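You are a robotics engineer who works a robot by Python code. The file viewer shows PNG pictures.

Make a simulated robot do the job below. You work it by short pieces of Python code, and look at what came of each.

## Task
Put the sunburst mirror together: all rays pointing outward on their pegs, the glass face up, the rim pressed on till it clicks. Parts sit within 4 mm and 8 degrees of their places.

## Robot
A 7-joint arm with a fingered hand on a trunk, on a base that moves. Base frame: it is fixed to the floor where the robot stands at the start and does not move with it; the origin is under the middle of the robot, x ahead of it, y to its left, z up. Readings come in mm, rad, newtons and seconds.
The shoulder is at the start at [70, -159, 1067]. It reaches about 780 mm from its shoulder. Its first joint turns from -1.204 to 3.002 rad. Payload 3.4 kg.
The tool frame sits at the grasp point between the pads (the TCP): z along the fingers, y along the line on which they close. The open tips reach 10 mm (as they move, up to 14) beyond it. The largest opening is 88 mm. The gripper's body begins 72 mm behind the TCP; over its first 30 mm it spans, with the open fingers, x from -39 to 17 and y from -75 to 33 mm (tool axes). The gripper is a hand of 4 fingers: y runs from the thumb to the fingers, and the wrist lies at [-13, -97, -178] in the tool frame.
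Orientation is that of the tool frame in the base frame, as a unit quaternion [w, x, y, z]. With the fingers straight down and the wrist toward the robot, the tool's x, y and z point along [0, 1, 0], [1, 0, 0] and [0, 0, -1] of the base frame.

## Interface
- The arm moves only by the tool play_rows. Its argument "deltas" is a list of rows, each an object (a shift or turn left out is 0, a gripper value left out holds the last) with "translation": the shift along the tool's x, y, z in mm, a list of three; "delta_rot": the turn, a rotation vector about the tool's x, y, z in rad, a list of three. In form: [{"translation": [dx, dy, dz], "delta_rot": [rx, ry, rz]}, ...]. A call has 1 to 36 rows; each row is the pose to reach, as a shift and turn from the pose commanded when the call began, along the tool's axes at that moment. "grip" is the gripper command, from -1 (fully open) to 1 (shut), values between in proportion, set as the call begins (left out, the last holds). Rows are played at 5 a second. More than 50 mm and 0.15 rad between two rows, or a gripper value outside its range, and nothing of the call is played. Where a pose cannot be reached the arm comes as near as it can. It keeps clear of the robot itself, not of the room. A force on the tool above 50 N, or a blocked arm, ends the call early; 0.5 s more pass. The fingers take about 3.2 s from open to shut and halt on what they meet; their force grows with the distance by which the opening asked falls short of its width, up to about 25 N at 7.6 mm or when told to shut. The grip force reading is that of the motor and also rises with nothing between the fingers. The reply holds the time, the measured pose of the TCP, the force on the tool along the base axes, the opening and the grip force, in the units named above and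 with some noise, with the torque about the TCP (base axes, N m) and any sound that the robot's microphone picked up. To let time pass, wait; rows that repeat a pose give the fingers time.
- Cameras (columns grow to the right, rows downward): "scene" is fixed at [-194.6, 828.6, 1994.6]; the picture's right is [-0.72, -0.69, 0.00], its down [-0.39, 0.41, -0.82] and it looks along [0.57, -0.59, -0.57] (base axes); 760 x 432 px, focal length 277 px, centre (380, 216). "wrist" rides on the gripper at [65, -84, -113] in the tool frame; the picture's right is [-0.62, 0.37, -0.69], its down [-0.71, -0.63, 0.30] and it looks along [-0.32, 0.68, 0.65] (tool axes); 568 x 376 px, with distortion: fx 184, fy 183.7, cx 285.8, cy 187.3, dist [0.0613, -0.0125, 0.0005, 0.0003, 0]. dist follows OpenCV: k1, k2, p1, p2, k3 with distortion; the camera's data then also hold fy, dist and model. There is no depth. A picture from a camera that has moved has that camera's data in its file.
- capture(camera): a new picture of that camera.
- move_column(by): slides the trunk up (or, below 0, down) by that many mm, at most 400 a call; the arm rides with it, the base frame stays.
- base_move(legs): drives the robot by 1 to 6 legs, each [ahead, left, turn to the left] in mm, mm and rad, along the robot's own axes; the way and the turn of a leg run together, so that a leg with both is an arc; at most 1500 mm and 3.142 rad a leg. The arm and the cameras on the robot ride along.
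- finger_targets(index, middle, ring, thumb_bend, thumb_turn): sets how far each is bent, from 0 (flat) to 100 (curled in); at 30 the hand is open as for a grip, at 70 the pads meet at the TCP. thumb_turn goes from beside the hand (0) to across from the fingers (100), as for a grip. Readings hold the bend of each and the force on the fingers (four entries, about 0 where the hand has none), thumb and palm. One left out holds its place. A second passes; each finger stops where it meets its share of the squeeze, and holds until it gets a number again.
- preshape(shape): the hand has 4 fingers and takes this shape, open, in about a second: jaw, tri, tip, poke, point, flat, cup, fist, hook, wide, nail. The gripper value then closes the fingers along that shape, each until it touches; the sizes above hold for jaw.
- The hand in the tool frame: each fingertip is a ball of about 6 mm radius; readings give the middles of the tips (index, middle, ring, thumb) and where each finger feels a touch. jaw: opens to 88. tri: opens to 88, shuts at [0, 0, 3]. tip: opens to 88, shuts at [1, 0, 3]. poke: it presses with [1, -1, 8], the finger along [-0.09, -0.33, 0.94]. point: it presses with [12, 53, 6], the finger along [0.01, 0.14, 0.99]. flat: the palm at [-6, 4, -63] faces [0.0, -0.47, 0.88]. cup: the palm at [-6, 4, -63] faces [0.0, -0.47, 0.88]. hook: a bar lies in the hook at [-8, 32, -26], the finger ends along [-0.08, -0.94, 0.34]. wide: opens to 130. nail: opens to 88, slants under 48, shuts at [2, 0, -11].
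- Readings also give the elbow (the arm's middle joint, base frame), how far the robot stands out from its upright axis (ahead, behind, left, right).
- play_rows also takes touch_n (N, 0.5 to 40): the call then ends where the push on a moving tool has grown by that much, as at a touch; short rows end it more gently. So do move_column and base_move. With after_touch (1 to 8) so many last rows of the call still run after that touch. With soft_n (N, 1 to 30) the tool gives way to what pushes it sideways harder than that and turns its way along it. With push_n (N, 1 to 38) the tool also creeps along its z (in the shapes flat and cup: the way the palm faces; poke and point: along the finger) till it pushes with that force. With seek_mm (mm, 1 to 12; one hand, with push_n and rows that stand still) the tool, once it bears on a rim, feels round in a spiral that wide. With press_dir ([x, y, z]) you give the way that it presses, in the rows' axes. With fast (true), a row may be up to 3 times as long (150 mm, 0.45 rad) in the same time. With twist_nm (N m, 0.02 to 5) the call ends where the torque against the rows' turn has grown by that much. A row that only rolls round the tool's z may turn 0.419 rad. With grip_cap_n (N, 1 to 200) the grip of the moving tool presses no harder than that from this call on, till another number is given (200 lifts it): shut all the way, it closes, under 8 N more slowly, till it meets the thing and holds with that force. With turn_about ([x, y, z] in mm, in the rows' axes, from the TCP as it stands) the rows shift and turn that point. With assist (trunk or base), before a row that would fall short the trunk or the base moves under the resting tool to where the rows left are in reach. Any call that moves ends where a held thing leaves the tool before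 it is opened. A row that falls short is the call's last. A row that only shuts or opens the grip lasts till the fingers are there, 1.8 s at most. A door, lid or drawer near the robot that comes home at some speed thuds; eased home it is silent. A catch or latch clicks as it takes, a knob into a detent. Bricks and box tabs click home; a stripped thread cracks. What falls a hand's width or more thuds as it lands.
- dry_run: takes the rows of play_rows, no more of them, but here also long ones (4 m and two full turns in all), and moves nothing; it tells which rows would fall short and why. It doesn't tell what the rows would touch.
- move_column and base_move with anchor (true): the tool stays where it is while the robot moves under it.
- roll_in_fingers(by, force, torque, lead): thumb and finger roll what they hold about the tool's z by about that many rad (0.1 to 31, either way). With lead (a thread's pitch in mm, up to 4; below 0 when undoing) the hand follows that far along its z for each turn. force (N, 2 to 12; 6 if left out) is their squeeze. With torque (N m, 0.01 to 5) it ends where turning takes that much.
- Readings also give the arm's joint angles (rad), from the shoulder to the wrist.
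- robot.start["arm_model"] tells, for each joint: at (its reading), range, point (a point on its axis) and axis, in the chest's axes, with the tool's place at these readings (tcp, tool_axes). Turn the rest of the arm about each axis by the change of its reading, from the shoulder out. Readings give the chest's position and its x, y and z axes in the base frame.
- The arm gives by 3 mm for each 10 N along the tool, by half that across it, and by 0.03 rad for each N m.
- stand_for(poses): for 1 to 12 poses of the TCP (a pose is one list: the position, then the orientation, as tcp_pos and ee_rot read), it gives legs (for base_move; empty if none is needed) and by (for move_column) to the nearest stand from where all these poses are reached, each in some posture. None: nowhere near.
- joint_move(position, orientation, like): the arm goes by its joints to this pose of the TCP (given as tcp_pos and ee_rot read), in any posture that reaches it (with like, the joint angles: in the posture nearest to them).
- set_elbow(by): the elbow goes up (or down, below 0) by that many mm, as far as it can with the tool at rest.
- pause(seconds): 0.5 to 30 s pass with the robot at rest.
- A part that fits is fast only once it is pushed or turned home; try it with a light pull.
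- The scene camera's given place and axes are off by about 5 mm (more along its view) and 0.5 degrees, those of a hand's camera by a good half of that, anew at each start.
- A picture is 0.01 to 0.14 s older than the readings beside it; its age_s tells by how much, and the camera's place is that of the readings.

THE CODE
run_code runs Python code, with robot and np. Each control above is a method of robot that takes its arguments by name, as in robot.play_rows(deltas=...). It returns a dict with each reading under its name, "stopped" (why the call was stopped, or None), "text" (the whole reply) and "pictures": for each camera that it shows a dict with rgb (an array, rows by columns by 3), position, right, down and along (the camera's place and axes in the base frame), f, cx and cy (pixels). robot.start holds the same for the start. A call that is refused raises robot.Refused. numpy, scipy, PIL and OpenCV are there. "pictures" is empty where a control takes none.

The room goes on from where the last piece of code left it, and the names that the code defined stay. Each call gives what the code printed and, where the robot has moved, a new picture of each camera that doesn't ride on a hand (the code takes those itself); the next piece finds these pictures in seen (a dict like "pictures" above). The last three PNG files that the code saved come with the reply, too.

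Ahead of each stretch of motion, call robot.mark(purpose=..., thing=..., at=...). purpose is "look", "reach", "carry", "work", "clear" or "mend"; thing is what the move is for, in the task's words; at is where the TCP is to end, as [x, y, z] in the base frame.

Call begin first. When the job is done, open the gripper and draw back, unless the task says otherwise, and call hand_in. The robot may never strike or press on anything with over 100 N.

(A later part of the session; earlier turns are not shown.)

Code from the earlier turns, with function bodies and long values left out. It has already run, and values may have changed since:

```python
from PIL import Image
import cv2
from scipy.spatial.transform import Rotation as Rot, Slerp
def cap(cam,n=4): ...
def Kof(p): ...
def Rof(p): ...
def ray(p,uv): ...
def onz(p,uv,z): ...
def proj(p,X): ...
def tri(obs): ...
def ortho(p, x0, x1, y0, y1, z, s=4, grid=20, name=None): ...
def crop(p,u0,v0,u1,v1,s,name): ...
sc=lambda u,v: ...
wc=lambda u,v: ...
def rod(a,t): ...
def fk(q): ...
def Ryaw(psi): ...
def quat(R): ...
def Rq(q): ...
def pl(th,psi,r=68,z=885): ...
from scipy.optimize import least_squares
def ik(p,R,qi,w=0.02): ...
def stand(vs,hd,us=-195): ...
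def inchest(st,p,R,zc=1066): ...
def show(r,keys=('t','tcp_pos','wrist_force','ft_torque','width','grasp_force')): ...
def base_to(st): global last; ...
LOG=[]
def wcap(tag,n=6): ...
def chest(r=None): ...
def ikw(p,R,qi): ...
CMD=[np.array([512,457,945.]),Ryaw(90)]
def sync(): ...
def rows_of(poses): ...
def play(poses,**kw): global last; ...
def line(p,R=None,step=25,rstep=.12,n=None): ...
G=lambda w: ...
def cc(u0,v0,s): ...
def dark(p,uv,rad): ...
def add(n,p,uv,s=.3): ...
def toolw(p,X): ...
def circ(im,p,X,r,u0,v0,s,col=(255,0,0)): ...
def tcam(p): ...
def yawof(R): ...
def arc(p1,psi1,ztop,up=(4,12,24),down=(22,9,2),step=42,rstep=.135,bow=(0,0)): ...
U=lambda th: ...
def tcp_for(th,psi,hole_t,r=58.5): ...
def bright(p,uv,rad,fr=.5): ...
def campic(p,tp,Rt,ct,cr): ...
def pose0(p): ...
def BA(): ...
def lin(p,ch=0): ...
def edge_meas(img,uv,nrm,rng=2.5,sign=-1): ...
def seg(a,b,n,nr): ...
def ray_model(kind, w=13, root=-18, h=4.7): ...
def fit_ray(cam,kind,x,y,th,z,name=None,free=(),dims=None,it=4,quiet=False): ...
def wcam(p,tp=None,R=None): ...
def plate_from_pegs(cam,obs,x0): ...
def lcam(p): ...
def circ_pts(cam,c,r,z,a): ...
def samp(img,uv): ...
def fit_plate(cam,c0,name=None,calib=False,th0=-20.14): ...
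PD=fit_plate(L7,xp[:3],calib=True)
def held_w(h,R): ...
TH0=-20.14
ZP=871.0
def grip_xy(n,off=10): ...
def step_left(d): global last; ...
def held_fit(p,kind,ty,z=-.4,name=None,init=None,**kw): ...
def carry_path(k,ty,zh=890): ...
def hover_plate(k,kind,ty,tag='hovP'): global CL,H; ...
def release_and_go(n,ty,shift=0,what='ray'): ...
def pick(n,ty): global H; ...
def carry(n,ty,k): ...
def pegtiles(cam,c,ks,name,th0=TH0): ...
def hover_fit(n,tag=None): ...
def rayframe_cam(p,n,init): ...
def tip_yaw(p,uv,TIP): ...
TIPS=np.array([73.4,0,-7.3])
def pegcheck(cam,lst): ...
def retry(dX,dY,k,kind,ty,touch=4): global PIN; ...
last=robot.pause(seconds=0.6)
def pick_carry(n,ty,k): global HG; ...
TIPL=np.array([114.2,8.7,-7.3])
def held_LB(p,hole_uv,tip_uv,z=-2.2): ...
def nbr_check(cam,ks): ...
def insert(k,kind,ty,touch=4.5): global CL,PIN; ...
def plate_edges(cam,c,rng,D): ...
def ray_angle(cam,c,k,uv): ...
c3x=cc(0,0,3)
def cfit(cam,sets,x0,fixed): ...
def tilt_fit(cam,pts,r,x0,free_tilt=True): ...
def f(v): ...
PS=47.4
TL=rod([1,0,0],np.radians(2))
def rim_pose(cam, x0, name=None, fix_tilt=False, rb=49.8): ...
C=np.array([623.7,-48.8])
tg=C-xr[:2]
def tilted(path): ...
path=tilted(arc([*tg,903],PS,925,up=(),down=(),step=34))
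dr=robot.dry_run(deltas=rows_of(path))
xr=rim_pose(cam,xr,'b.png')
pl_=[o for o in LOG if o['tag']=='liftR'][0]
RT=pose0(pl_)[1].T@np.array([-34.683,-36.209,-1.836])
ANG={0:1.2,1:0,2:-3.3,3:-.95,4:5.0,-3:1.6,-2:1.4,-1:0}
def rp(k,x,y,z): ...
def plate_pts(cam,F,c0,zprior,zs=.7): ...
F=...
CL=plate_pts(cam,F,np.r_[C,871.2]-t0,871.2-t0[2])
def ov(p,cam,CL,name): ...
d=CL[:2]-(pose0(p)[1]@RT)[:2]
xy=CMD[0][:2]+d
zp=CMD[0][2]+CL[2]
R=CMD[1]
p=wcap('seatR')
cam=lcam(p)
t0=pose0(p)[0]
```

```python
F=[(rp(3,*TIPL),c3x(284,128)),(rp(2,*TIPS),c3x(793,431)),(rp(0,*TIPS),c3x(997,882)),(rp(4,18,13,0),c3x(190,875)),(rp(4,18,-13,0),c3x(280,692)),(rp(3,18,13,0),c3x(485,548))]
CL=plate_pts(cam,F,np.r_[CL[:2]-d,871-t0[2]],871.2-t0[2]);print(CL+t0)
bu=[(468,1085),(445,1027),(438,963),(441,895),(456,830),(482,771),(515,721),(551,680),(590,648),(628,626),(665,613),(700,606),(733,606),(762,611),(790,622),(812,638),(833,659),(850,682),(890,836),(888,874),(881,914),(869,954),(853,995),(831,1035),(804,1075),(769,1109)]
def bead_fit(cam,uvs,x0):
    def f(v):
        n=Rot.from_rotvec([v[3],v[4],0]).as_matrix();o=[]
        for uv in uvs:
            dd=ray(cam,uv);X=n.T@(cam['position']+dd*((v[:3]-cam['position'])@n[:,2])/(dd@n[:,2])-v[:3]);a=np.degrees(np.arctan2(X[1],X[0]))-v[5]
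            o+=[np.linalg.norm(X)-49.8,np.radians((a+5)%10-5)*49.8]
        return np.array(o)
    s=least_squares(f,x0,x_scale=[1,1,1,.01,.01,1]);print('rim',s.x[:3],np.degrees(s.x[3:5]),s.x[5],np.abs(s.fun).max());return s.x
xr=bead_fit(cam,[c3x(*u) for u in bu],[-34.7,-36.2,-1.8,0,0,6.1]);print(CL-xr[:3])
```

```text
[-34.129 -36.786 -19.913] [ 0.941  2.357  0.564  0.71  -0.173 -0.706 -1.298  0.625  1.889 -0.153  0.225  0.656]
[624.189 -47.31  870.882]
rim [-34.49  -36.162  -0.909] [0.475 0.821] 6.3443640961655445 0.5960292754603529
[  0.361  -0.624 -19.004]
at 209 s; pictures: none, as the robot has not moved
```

```python
R0=CMD[1].copy();p0=CMD[0].copy();pv=np.array([0,-30,9.]);P=p0+R0@pv
path=[]
for i,a in enumerate((.8,1.6,2.3,2.9,3.4)):
    R=R0@rod([1,0,0],-np.radians(a));path.append((P+[.15,-.3,0]-R@pv,R))
play(path,touch_n=3);print(last['text'])
p=wcap('tiltR');cam=lcam(p);t0=pose0(p)[0];crop(p,0,0,400,376,3,'b.png');
```

```text
t: 210.6
tcp_pos: [658.3, -12.1, 892.6]
ee_rot: [0.006, 0.363, 0.932, 0.01]
wrist_force: [-0.4, -0.1, -0.2]
ft_torque: [0.02, -0.04, 0.02]
width: 36.0
grasp_force: 11.0
shape: tri
bend: [56.0, 55.0, 100.0, 55.0, 100.0]
finger forces: [6.6, 4.2, 0.1, 0.1, 11.7, 0.0]
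fingertips: [[8.2, 20.6, 3.3], [-7.5, 22.9, 3.5], [-21.4, -4.7, -55.7], [-0.1, -29.6, 1.4]]
touch: [[7.8, 18.4, 3.8], [-7.1, 19.8, 3.4], -, [1.6, -25.3, 2.7]]
joint angles: [2.63, 0.518, -0.536, 1.688, -2.314, 0.738, 1.204]
elbow: [389.9, -14.3, 1263.4]
joints allow a turn about the tool's z of: [4.363, -3.84]
trunk travel left (down, up): [-691.0, 149.0]
robot x, y, heading: [114.1, 239.7, 0.249]
stands out: [518.0, 244.0, 262.0, 488.0]
chest position: [114.3, 235.5, 1069.3]
chest axes: [[0.9693, 0.2459, -0.0004], [-0.2459, 0.9693, 0.0016], [0.0008, -0.0015, 1.0]]
at 211 s; pictures: scene, b.png
```

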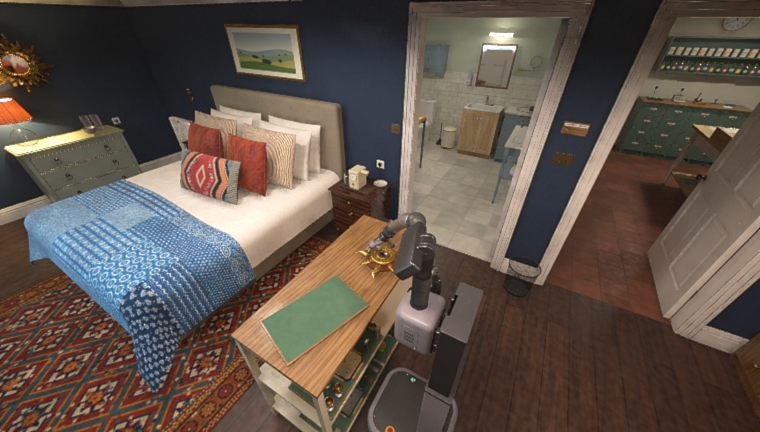

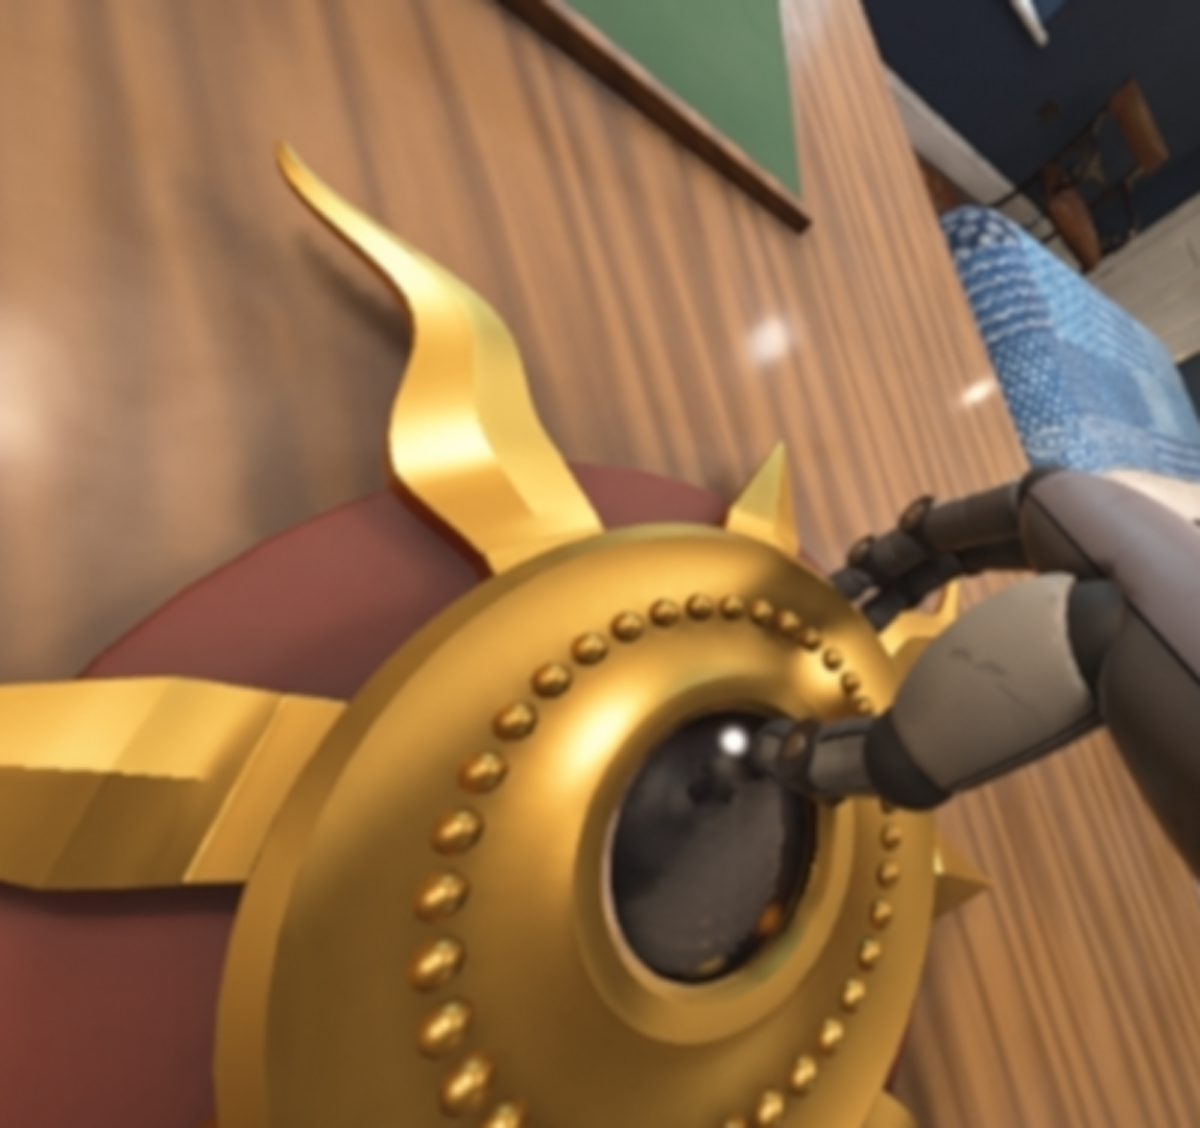

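```python
robot.mark(purpose='clear',thing='rim',at=[658,-12,908])
p0=CMD[0].copy();R=CMD[1]
play([(p0+[0,0,h],R) for h in (.1,.6,1.6,5,16)],grip=G(52));print(last['text'])
p=wcap('relR');cam=lcam(p);t0=pose0(p)[0];crop(p,0,0,400,376,3,'b.png');
```

```text
t: 213.2
tcp_pos: [657.9, -11.2, 908.6]
ee_rot: [0.006, 0.363, 0.932, 0.01]
wrist_force: [-0.5, 0.8, 0.0]
ft_torque: [0.02, 0.05, 0.0]
width: 52.0
grasp_force: 0.1
shape: tri
bend: [46.0, 47.0, 95.0, 47.0, 99.0]
finger forces: [0.1, 0.0, 0.0, 0.0, 0.0, 0.0]
fingertips: [[8.3, 32.2, 4.8], [-6.7, 32.0, 3.5], [-20.8, -5.8, -47.0], [0.5, -33.2, 1.4]]
joint angles: [2.653, 0.482, -0.557, 1.686, -2.316, 0.773, 1.232]
elbow: [386.7, -5.9, 1269.7]
joints allow a turn about the tool's z of: [4.363, -3.665]
trunk travel left (down, up): [-691.0, 149.0]
robot x, y, heading: [114.1, 239.7, 0.249]
stands out: [523.0, 244.0, 262.0, 488.0]
chest position: [114.3, 235.5, 1069.3]
chest axes: [[0.9693, 0.2459, -0.0004], [-0.2459, 0.9693, 0.0015], [0.0008, -0.0014, 1.0]]
at 213 s; pictures: scene, b.png
```

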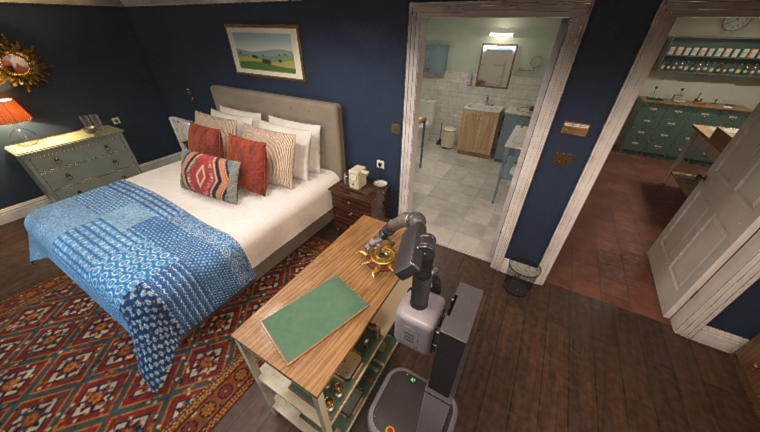

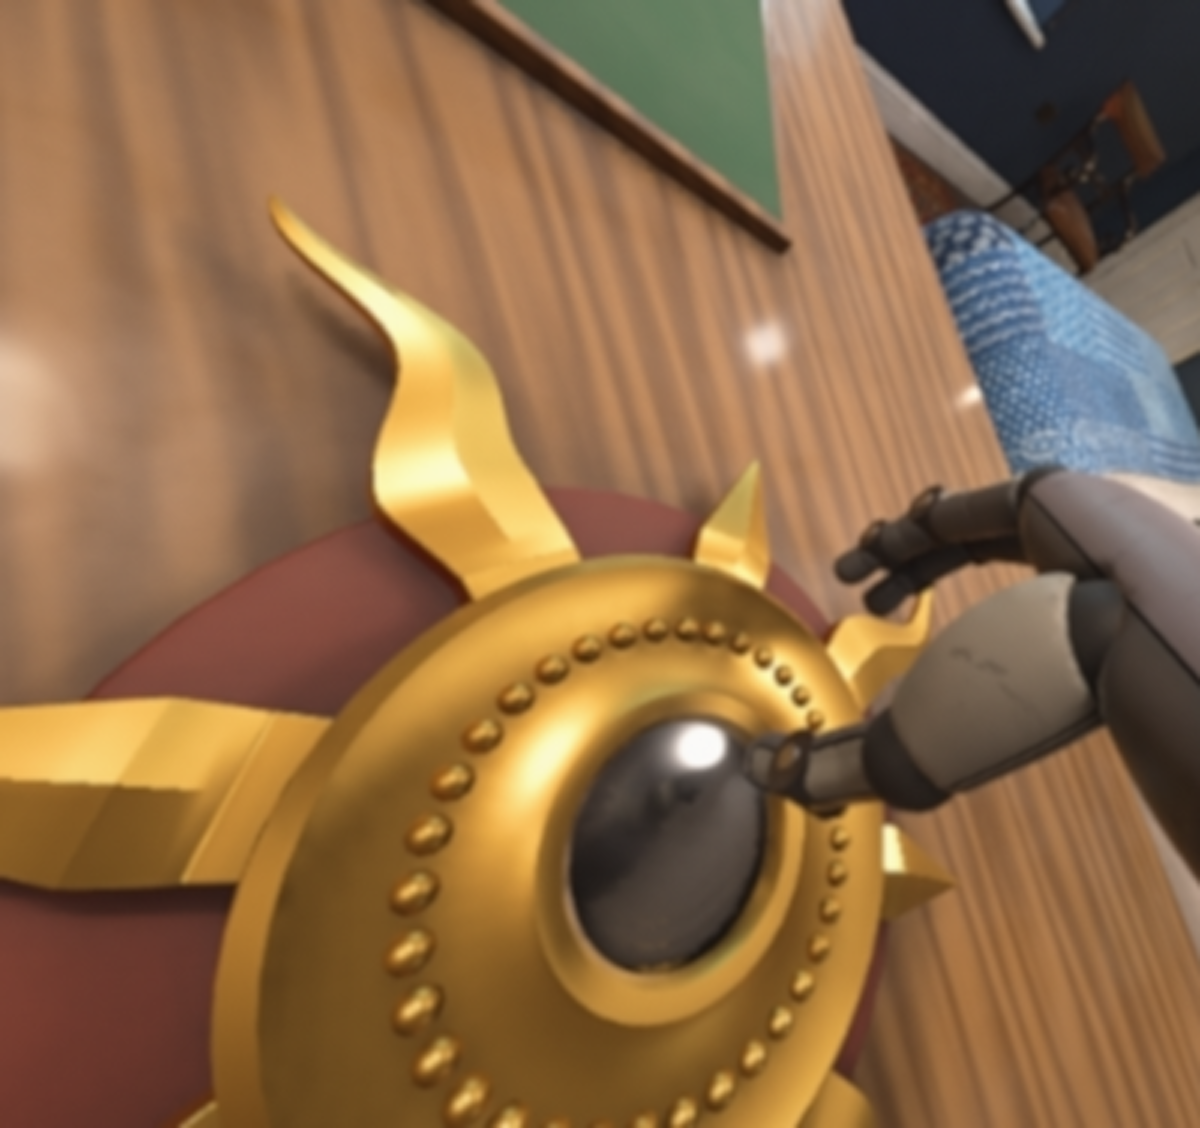

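```python
F=[(rp(3,*TIPL),c3x(272,196)),(rp(2,*TIPS),c3x(757,458)),(rp(0,*TIPS),c3x(955,884)),(rp(4,18,13,0),c3x(182,884)),(rp(4,18,-13,0),c3x(270,712)),(rp(3,18,13,0),c3x(460,576))]
CL=plate_pts(cam,F,np.r_[624.1,-47.3,871]-t0,871.1-t0[2]);print(CL+t0)
bu=[(467,1100),(437,1060),(418,1008),(410,950),(414,890),(429,833),(452,780),(483,735),(517,698),(553,670),(588,649),(624,636),(657,630),(688,629),(714,633),(739,643),(763,657),(783,675),(801,695),(816,719),(839,838),(837,874),(831,910),(819,947),(802,985),(780,1021),(753,1056),(721,1088)]
xr=bead_fit(cam,[c3x(*u) for u in bu],[*(CL+[0,0,12]),0,0,6.1]);print(xr[:3]-CL,xr[:3]+t0)
```

```text
[-34.072 -37.152 -37.387] [ 1.068  1.196  0.332  1.148  0.734 -0.537 -1.343  0.371  0.598 -0.065  0.378  0.276]
[624.373 -48.439 871.188]
rim [-34.25  -36.389 -23.464] [-0.332  0.053] 6.0915745155945755 0.6487273459335146
[-0.178  0.763 13.924] [624.195 -47.676 885.111]
at 213 s; pictures: none, as the robot has not moved
```

```python
cxy=CMD[0][:2]+xr[:2]+[0,-.2];zb=CMD[0][2]+xr[2];R=Ryaw(PS)@rod([1,0,0],-np.radians(1.3));p0=CMD[0].copy()
robot.mark(purpose='work',thing='rim',at=[*map(float,cxy),float(zb+5)])
path=[(np.r_[p0[:2]+(cxy-p0[:2])*s,zb+h],R) for s,h in [(.12,23.5),(.35,23.5),(.6,23),(.82,22),(.96,20),(1,17),(1,14.5),(1,12.5)]]+[(np.r_[cxy,zb+h],R) for h in np.arange(11,-3.1,-1.25)]
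play(path,grip=G(84),touch_n=22);print(last['text'])
p=wcap('pressR');cam=lcam(p);t0=pose0(p)[0];crop(p,0,0,400,376,3,'b.png');
```

```text
t: 218.3
tcp_pos: [623.3, -48.0, 893.7]
ee_rot: [0.013, 0.363, 0.932, 0.013]
wrist_force: [-1.3, -1.4, 21.4]
ft_torque: [0.03, -0.14, -0.02]
width: 80.8
grasp_force: 0.0
shape: tri
bend: [31.0, 32.0, 95.0, 33.0, 98.0]
finger forces: [0.1, 11.7, 0.1, 0.1, 9.7, 0.0]
fingertips: [[7.0, 48.3, 2.8], [-7.2, 47.6, 2.1], [-20.8, -5.8, -47.0], [-0.1, -48.4, 2.0]]
touch: [-, [-7.0, 50.4, 8.6], -, [1.4, -51.9, 5.7]]
joint angles: [2.662, 0.503, -0.703, 1.738, -2.213, 0.841, 1.035]
elbow: [383.3, -17.2, 1267.0]
joints allow a turn about the tool's z of: [0.698, -4.712]
trunk travel left (down, up): [-691.0, 149.0]
robot x, y, heading: [114.1, 239.7, 0.249]
stands out: [485.0, 244.0, 262.0, 512.0]
chest position: [111.8, 235.4, 1068.6]
chest axes: [[0.9693, 0.2459, 0.0024], [-0.2459, 0.9693, -0.0004], [-0.0024, -0.0002, 1.0]]
heard: snap
at 218 s; pictures: scene, b.png
```

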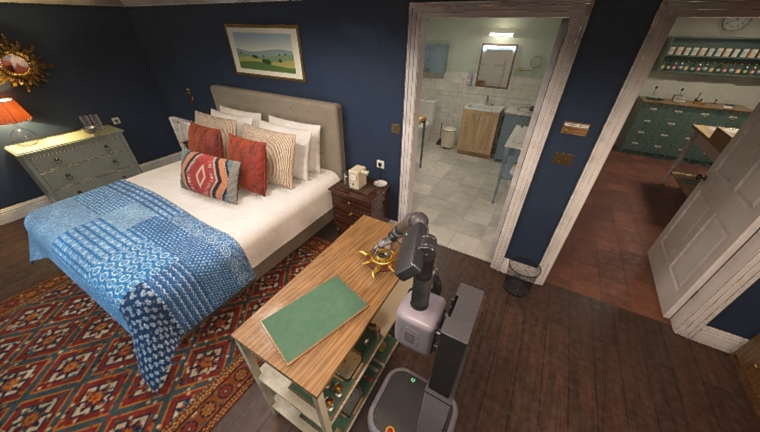

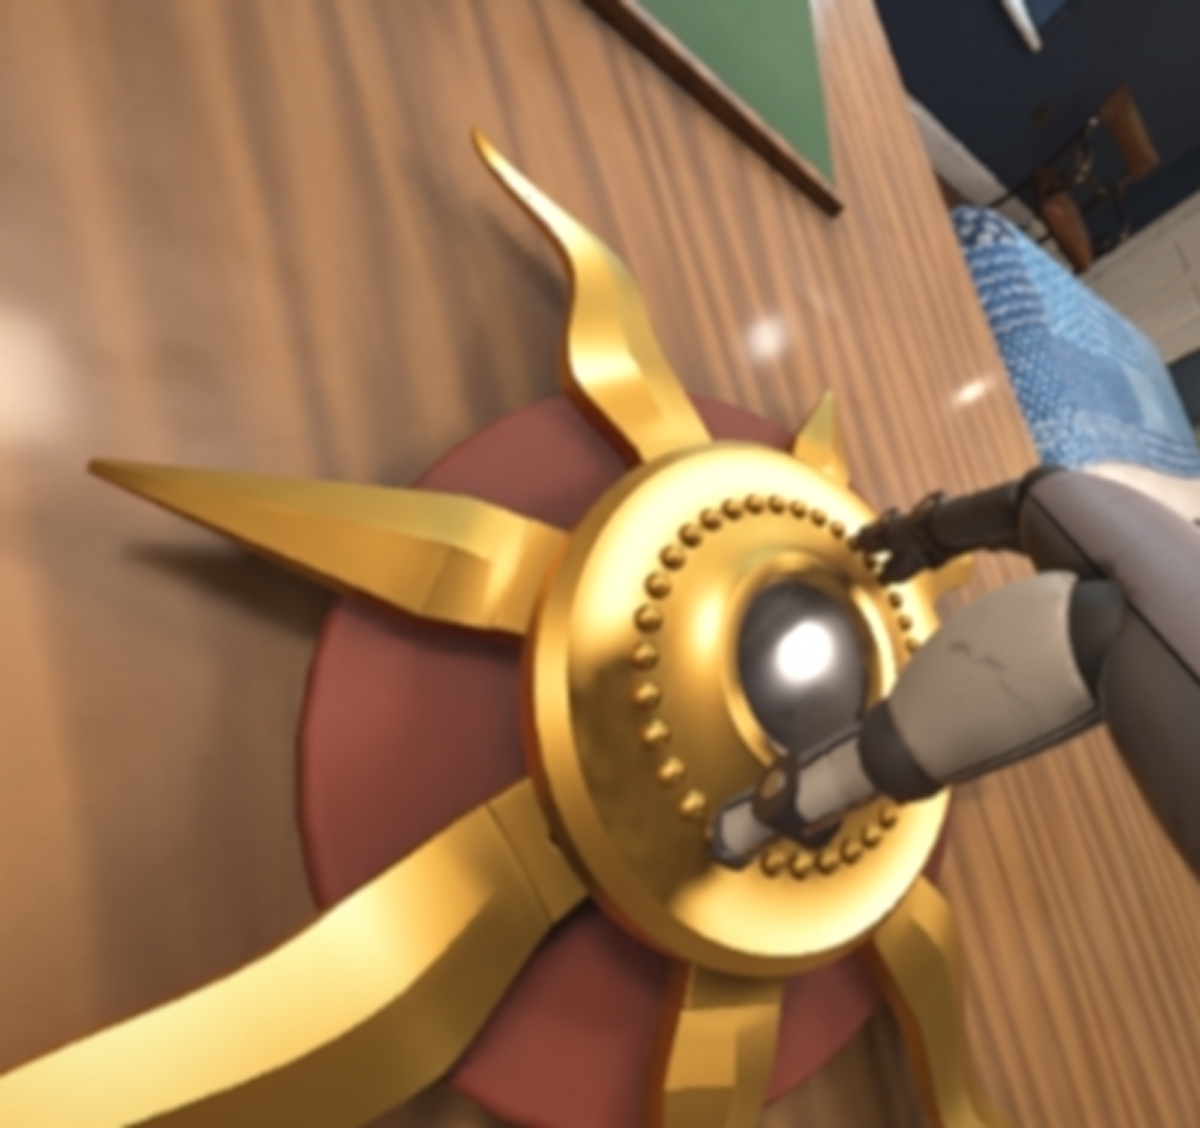

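```python
F=[(rp(3,*TIPL),c3x(475,127)),(rp(2,*TIPS),c3x(830,388)),(rp(4,*TIPS),c3x(87,466)),(rp(-3,18,13,0),c3x(555,922)),(rp(-3,18,-13,0),c3x(485,805))]
CL=plate_pts(cam,F,np.r_[624.1,-47.8,871]-t0,871.1-t0[2]);print(CL+t0)
bu=[(692,802),(670,770),(655,733),(647,694),(645,655),(649,619),(659,586),(673,558),(691,537),(712,520),(735,509),(757,504),(779,504),(800,509),(819,518),(837,530),(897,600),(906,623),(774,862),(801,865),(828,860),(852,851),(872,836),(888,818)]
xr=bead_fit(cam,[c3x(*u) for u in bu],[*(CL+[0,0,12]),0,0,6.1]);print(xr[:3]-CL,xr[:3]+t0);crop(p,160,150,300,350,6,'a.png');
```

```text
[  0.269  -0.242 -22.598] [ 0.762  0.125  0.525  0.798  0.82  -1.669 -1.123  1.434  0.177  0.03 ]
[624.06  -48.249 871.303]
rim [  0.394   0.15  -10.334] [-0.296 -0.228] 5.895040472190228 0.6394510390710904
[ 0.125  0.392 12.264] [624.184 -47.857 883.567]
at 218 s; pictures: a.png
```

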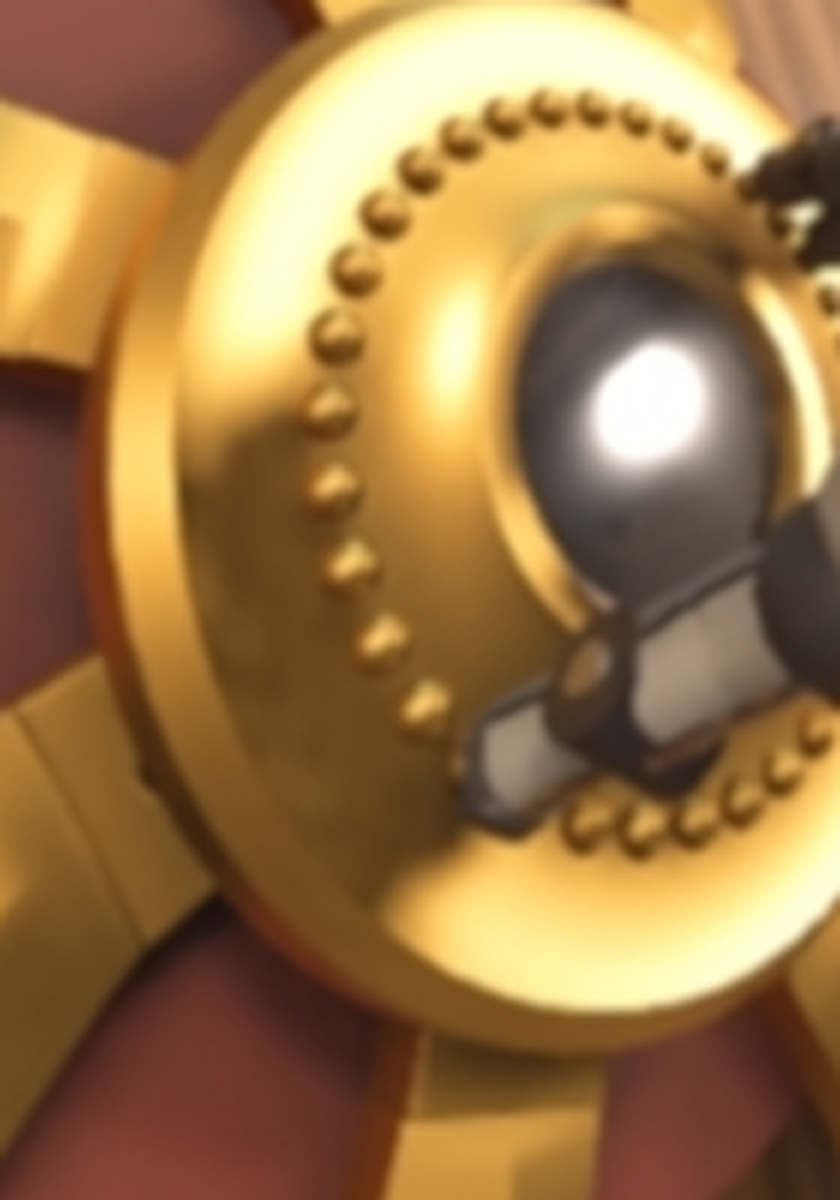

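```python
PA=p;p0=CMD[0].copy();R=CMD[1]
play([(p0-[0,0,h],R) for h in (1.5,3,4.5,5.5)]);print(last['text'])
PB=wcap('pressR2')
if 'heard' not in last['text']:
    robot.mark(purpose='clear',thing='rim',at=[*map(float,cxy),915])
    play([(np.r_[p0[:2],z],R) for z in (884,893,903,915)]);show(last);print([l for l in last['text'].split('\n') if 'heard' in l])
p=wcap('afterR');cam=lcam(p);t0=pose0(p)[0];crop(p,0,0,400,376,3,'b.png');print(pose0(PA)[0],pose0(PB)[0])
```

```text
t: 219.6
tcp_pos: [623.1, -48.0, 893.5]
ee_rot: [0.015, 0.364, 0.931, 0.011]
wrist_force: [-2.9, -3.4, 34.5]
ft_torque: [-0.07, -0.04, -0.02]
width: 79.7
grasp_force: 0.0
shape: tri
bend: [31.0, 32.0, 95.0, 36.0, 98.0]
finger forces: [0.1, 18.1, 0.1, 0.0, 16.3, 0.1]
fingertips: [[7.0, 48.3, 2.8], [-7.2, 47.6, 2.1], [-20.8, -5.8, -47.0], [0.1, -49.3, 1.4]]
touch: [-, [-6.2, 50.8, 8.7], -, [2.6, -54.3, 5.7]]
joint angles: [2.655, 0.501, -0.7, 1.735, -2.21, 0.836, 1.031]
elbow: [383.0, -14.8, 1267.7]
joints allow a turn about the tool's z of: [0.698, -4.712]
trunk travel left (down, up): [-691.0, 149.0]
robot x, y, heading: [114.1, 239.7, 0.249]
stands out: [485.0, 244.0, 262.0, 511.0]
chest position: [108.6, 235.5, 1067.8]
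chest axes: [[0.9693, 0.2457, 0.0042], [-0.2457, 0.9693, -0.0013], [-0.0044, 0.0003, 1.0]]
{'t': 221.0, 'tcp_pos': [623.6, -49.6, 915.1], 'wrist_force': [-0.7, 0.2, -0.3], 'ft_torque': [-0.01, 0.0, 0.0], 'width': 84.7, 'grasp_force': 0.1} yaw 47.55 zax [ 0.022  0.013 -1.   ] stopped: None
[]
[623.791 -48.007 893.901] [623.35  -47.522 893.547]
at 221 s; pictures: scene, b.png
```

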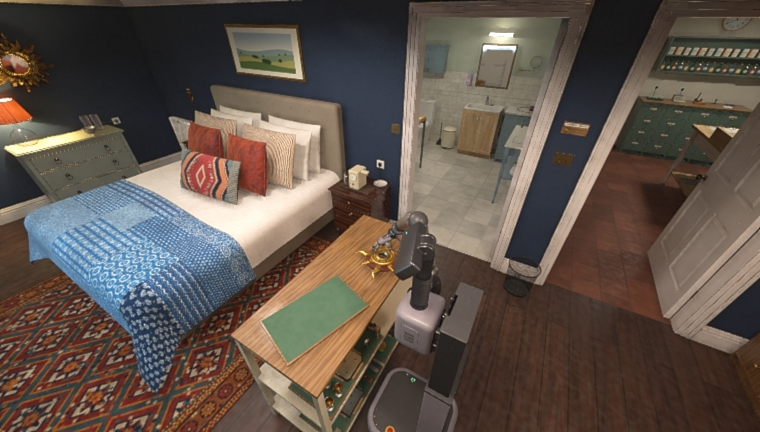

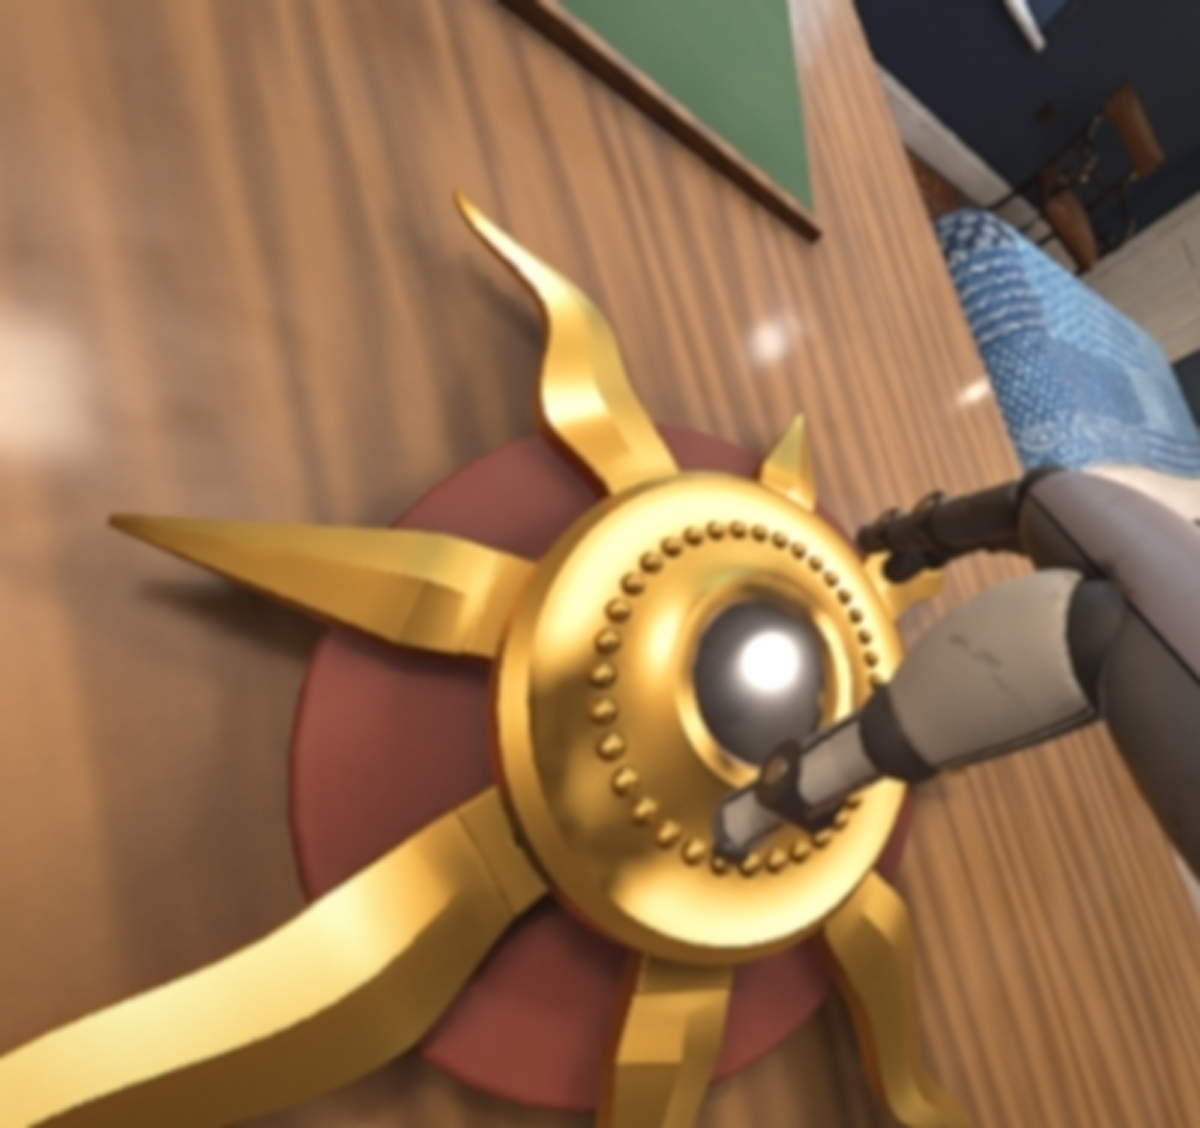

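```python
F=[(rp(3,*TIPL),c3x(457,189)),(rp(2,*TIPS),c3x(801,413)),(rp(4,*TIPS),c3x(107,520)),(rp(-3,18,13,0),c3x(517,916)),(rp(-3,18,-13,0),c3x(456,812))]
CL=plate_pts(cam,F,np.r_[624.1,-47.8,871]-t0,871.1-t0[2]);print(CL+t0)
bu=[(695,852),(668,835),(643,810),(624,779),(611,745),(604,709),(603,674),(608,640),(618,610),(634,583),(653,562),(675,546),(697,536),(720,531),(742,530),(762,533),(781,540),(798,550),(815,564),(831,579),(844,597),(856,617),(865,638),(871,659),(749,864),(776,859),(800,849)]
xr=bead_fit(cam,[c3x(*u) for u in bu],[*(CL+[0,0,12]),0,0,6.1]);print(xr[:3]-CL,xr[:3]+t0)
for k,uv in [(3,(457,189)),(2,(801,413)),(4,(107,520))]:ray_angle(cam,CL,k,c3x(*uv))
```

```text
[  0.228  -0.715 -43.914] [ 0.977  0.345  0.573  0.547  1.238 -1.05  -1.234  0.899 -0.564 -0.155]
[623.843 -49.004 871.64 ]
rim [  0.146  -0.218 -31.555] [0.063 0.584] 5.846504479923528 0.9291350346137551
[-0.082  0.497 12.359] [623.761 -48.507 883.999]
ray 3 angle -0.6 len 114.7
ray 2 angle -2.5 len 73.5
ray 4 angle 5.6 len 73.5
at 221 s; pictures: none, as the robot has not moved
```

```python
p0=CMD[0].copy();p1=np.array([560,-160,1030.]);R=CMD[1]
robot.mark(purpose='clear',thing='sunburst mirror',at=[560,-160,1030])
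path=[(np.r_[p0[:2]+(p1-p0)[:2]*a,p0[2]+(p1[2]-p0[2])*b],R) for a,b in [(.02,.12),(.12,.36),(.33,.6),(.58,.8),(.82,.93),(.96,.99),(1,1)]]
dr=robot.dry_run(deltas=rows_of(path));print(dr['text'].split('fingertips')[0])
if 'every row is in reach' in dr['text']:play(path,grip=-1);show(last)
p=wcap('final');cam=wcam(p);ortho(cam,435,815,-240,140,868,s=3,grid=0,name='a.png')
S=cap('scene',6);crop(S,230,200,440,380,6,'b.png');
```

```text
every row is in reach

{'t': 222.8, 'tcp_pos': [558.4, -158.8, 1032.2], 'wrist_force': [0.5, -0.4, -0.3], 'ft_torque': [0.0, 0.03, 0.0], 'width': 82.1, 'grasp_force': 0.1} yaw 47.55 zax [ 0.022  0.013 -1.   ] stopped: None
at 223 s; pictures: scene, a.png, b.png
```

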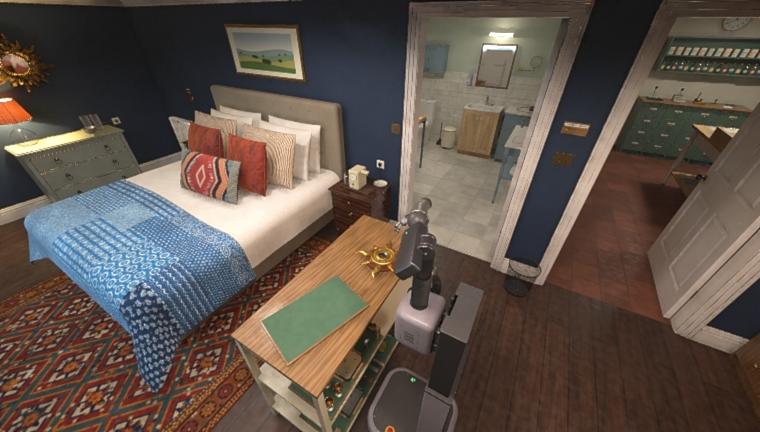

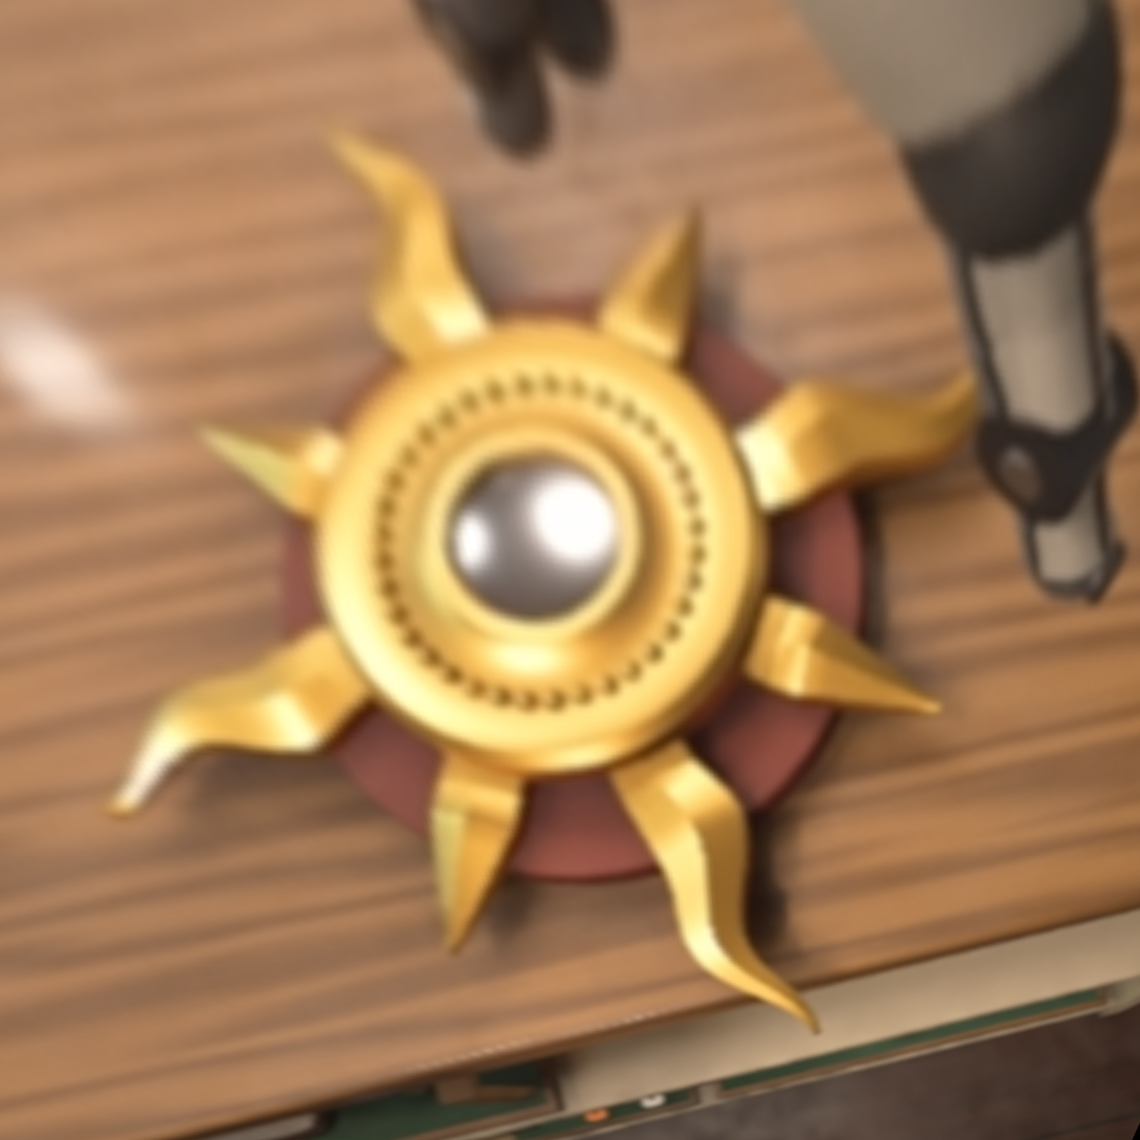

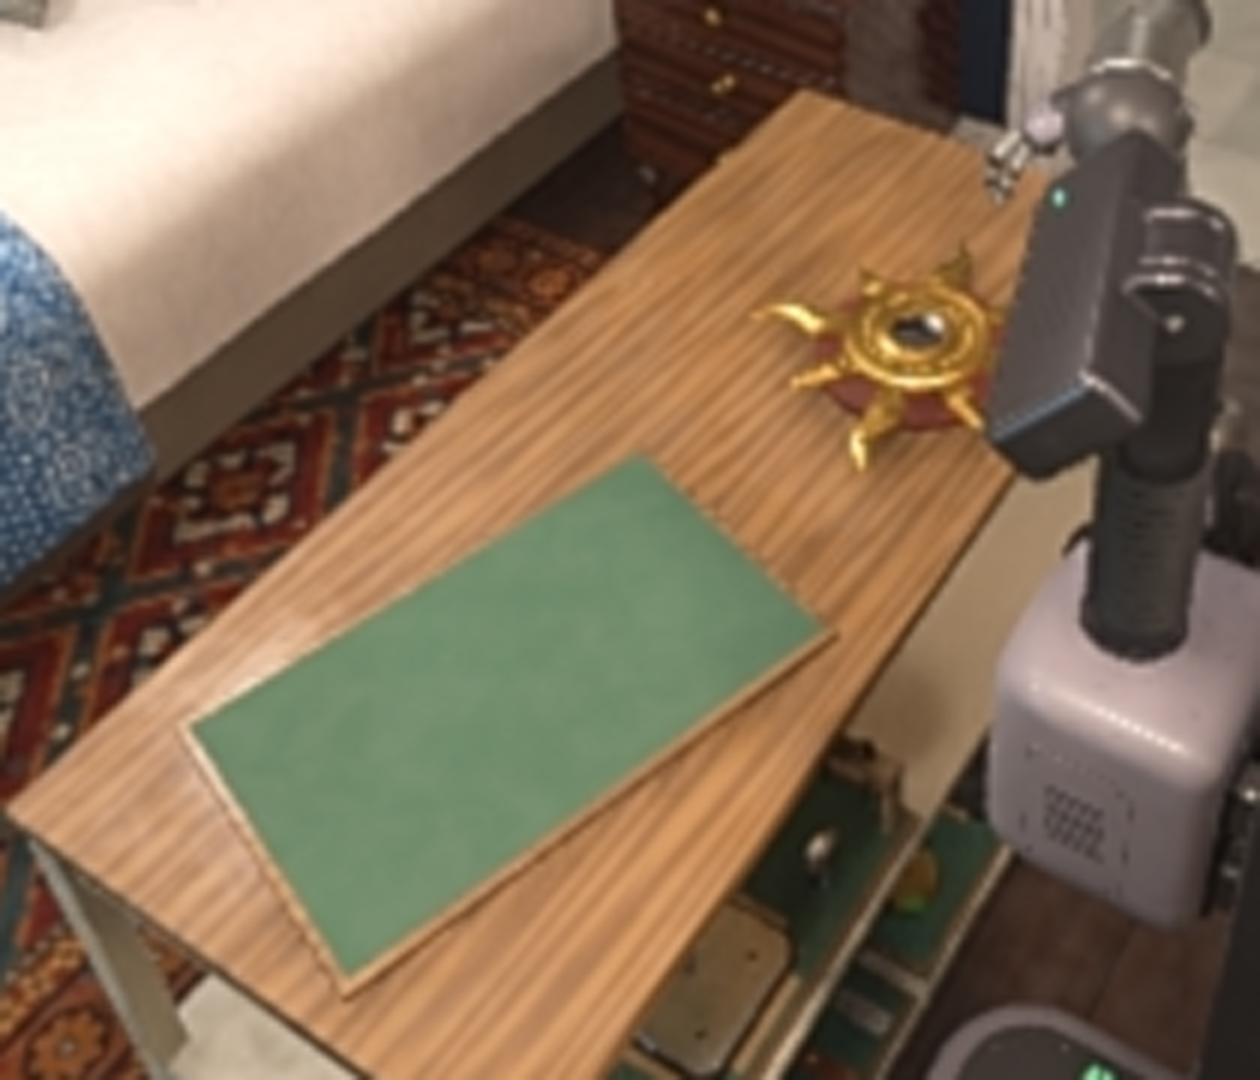

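Request:
hand_in()

```text
Handed in.
```

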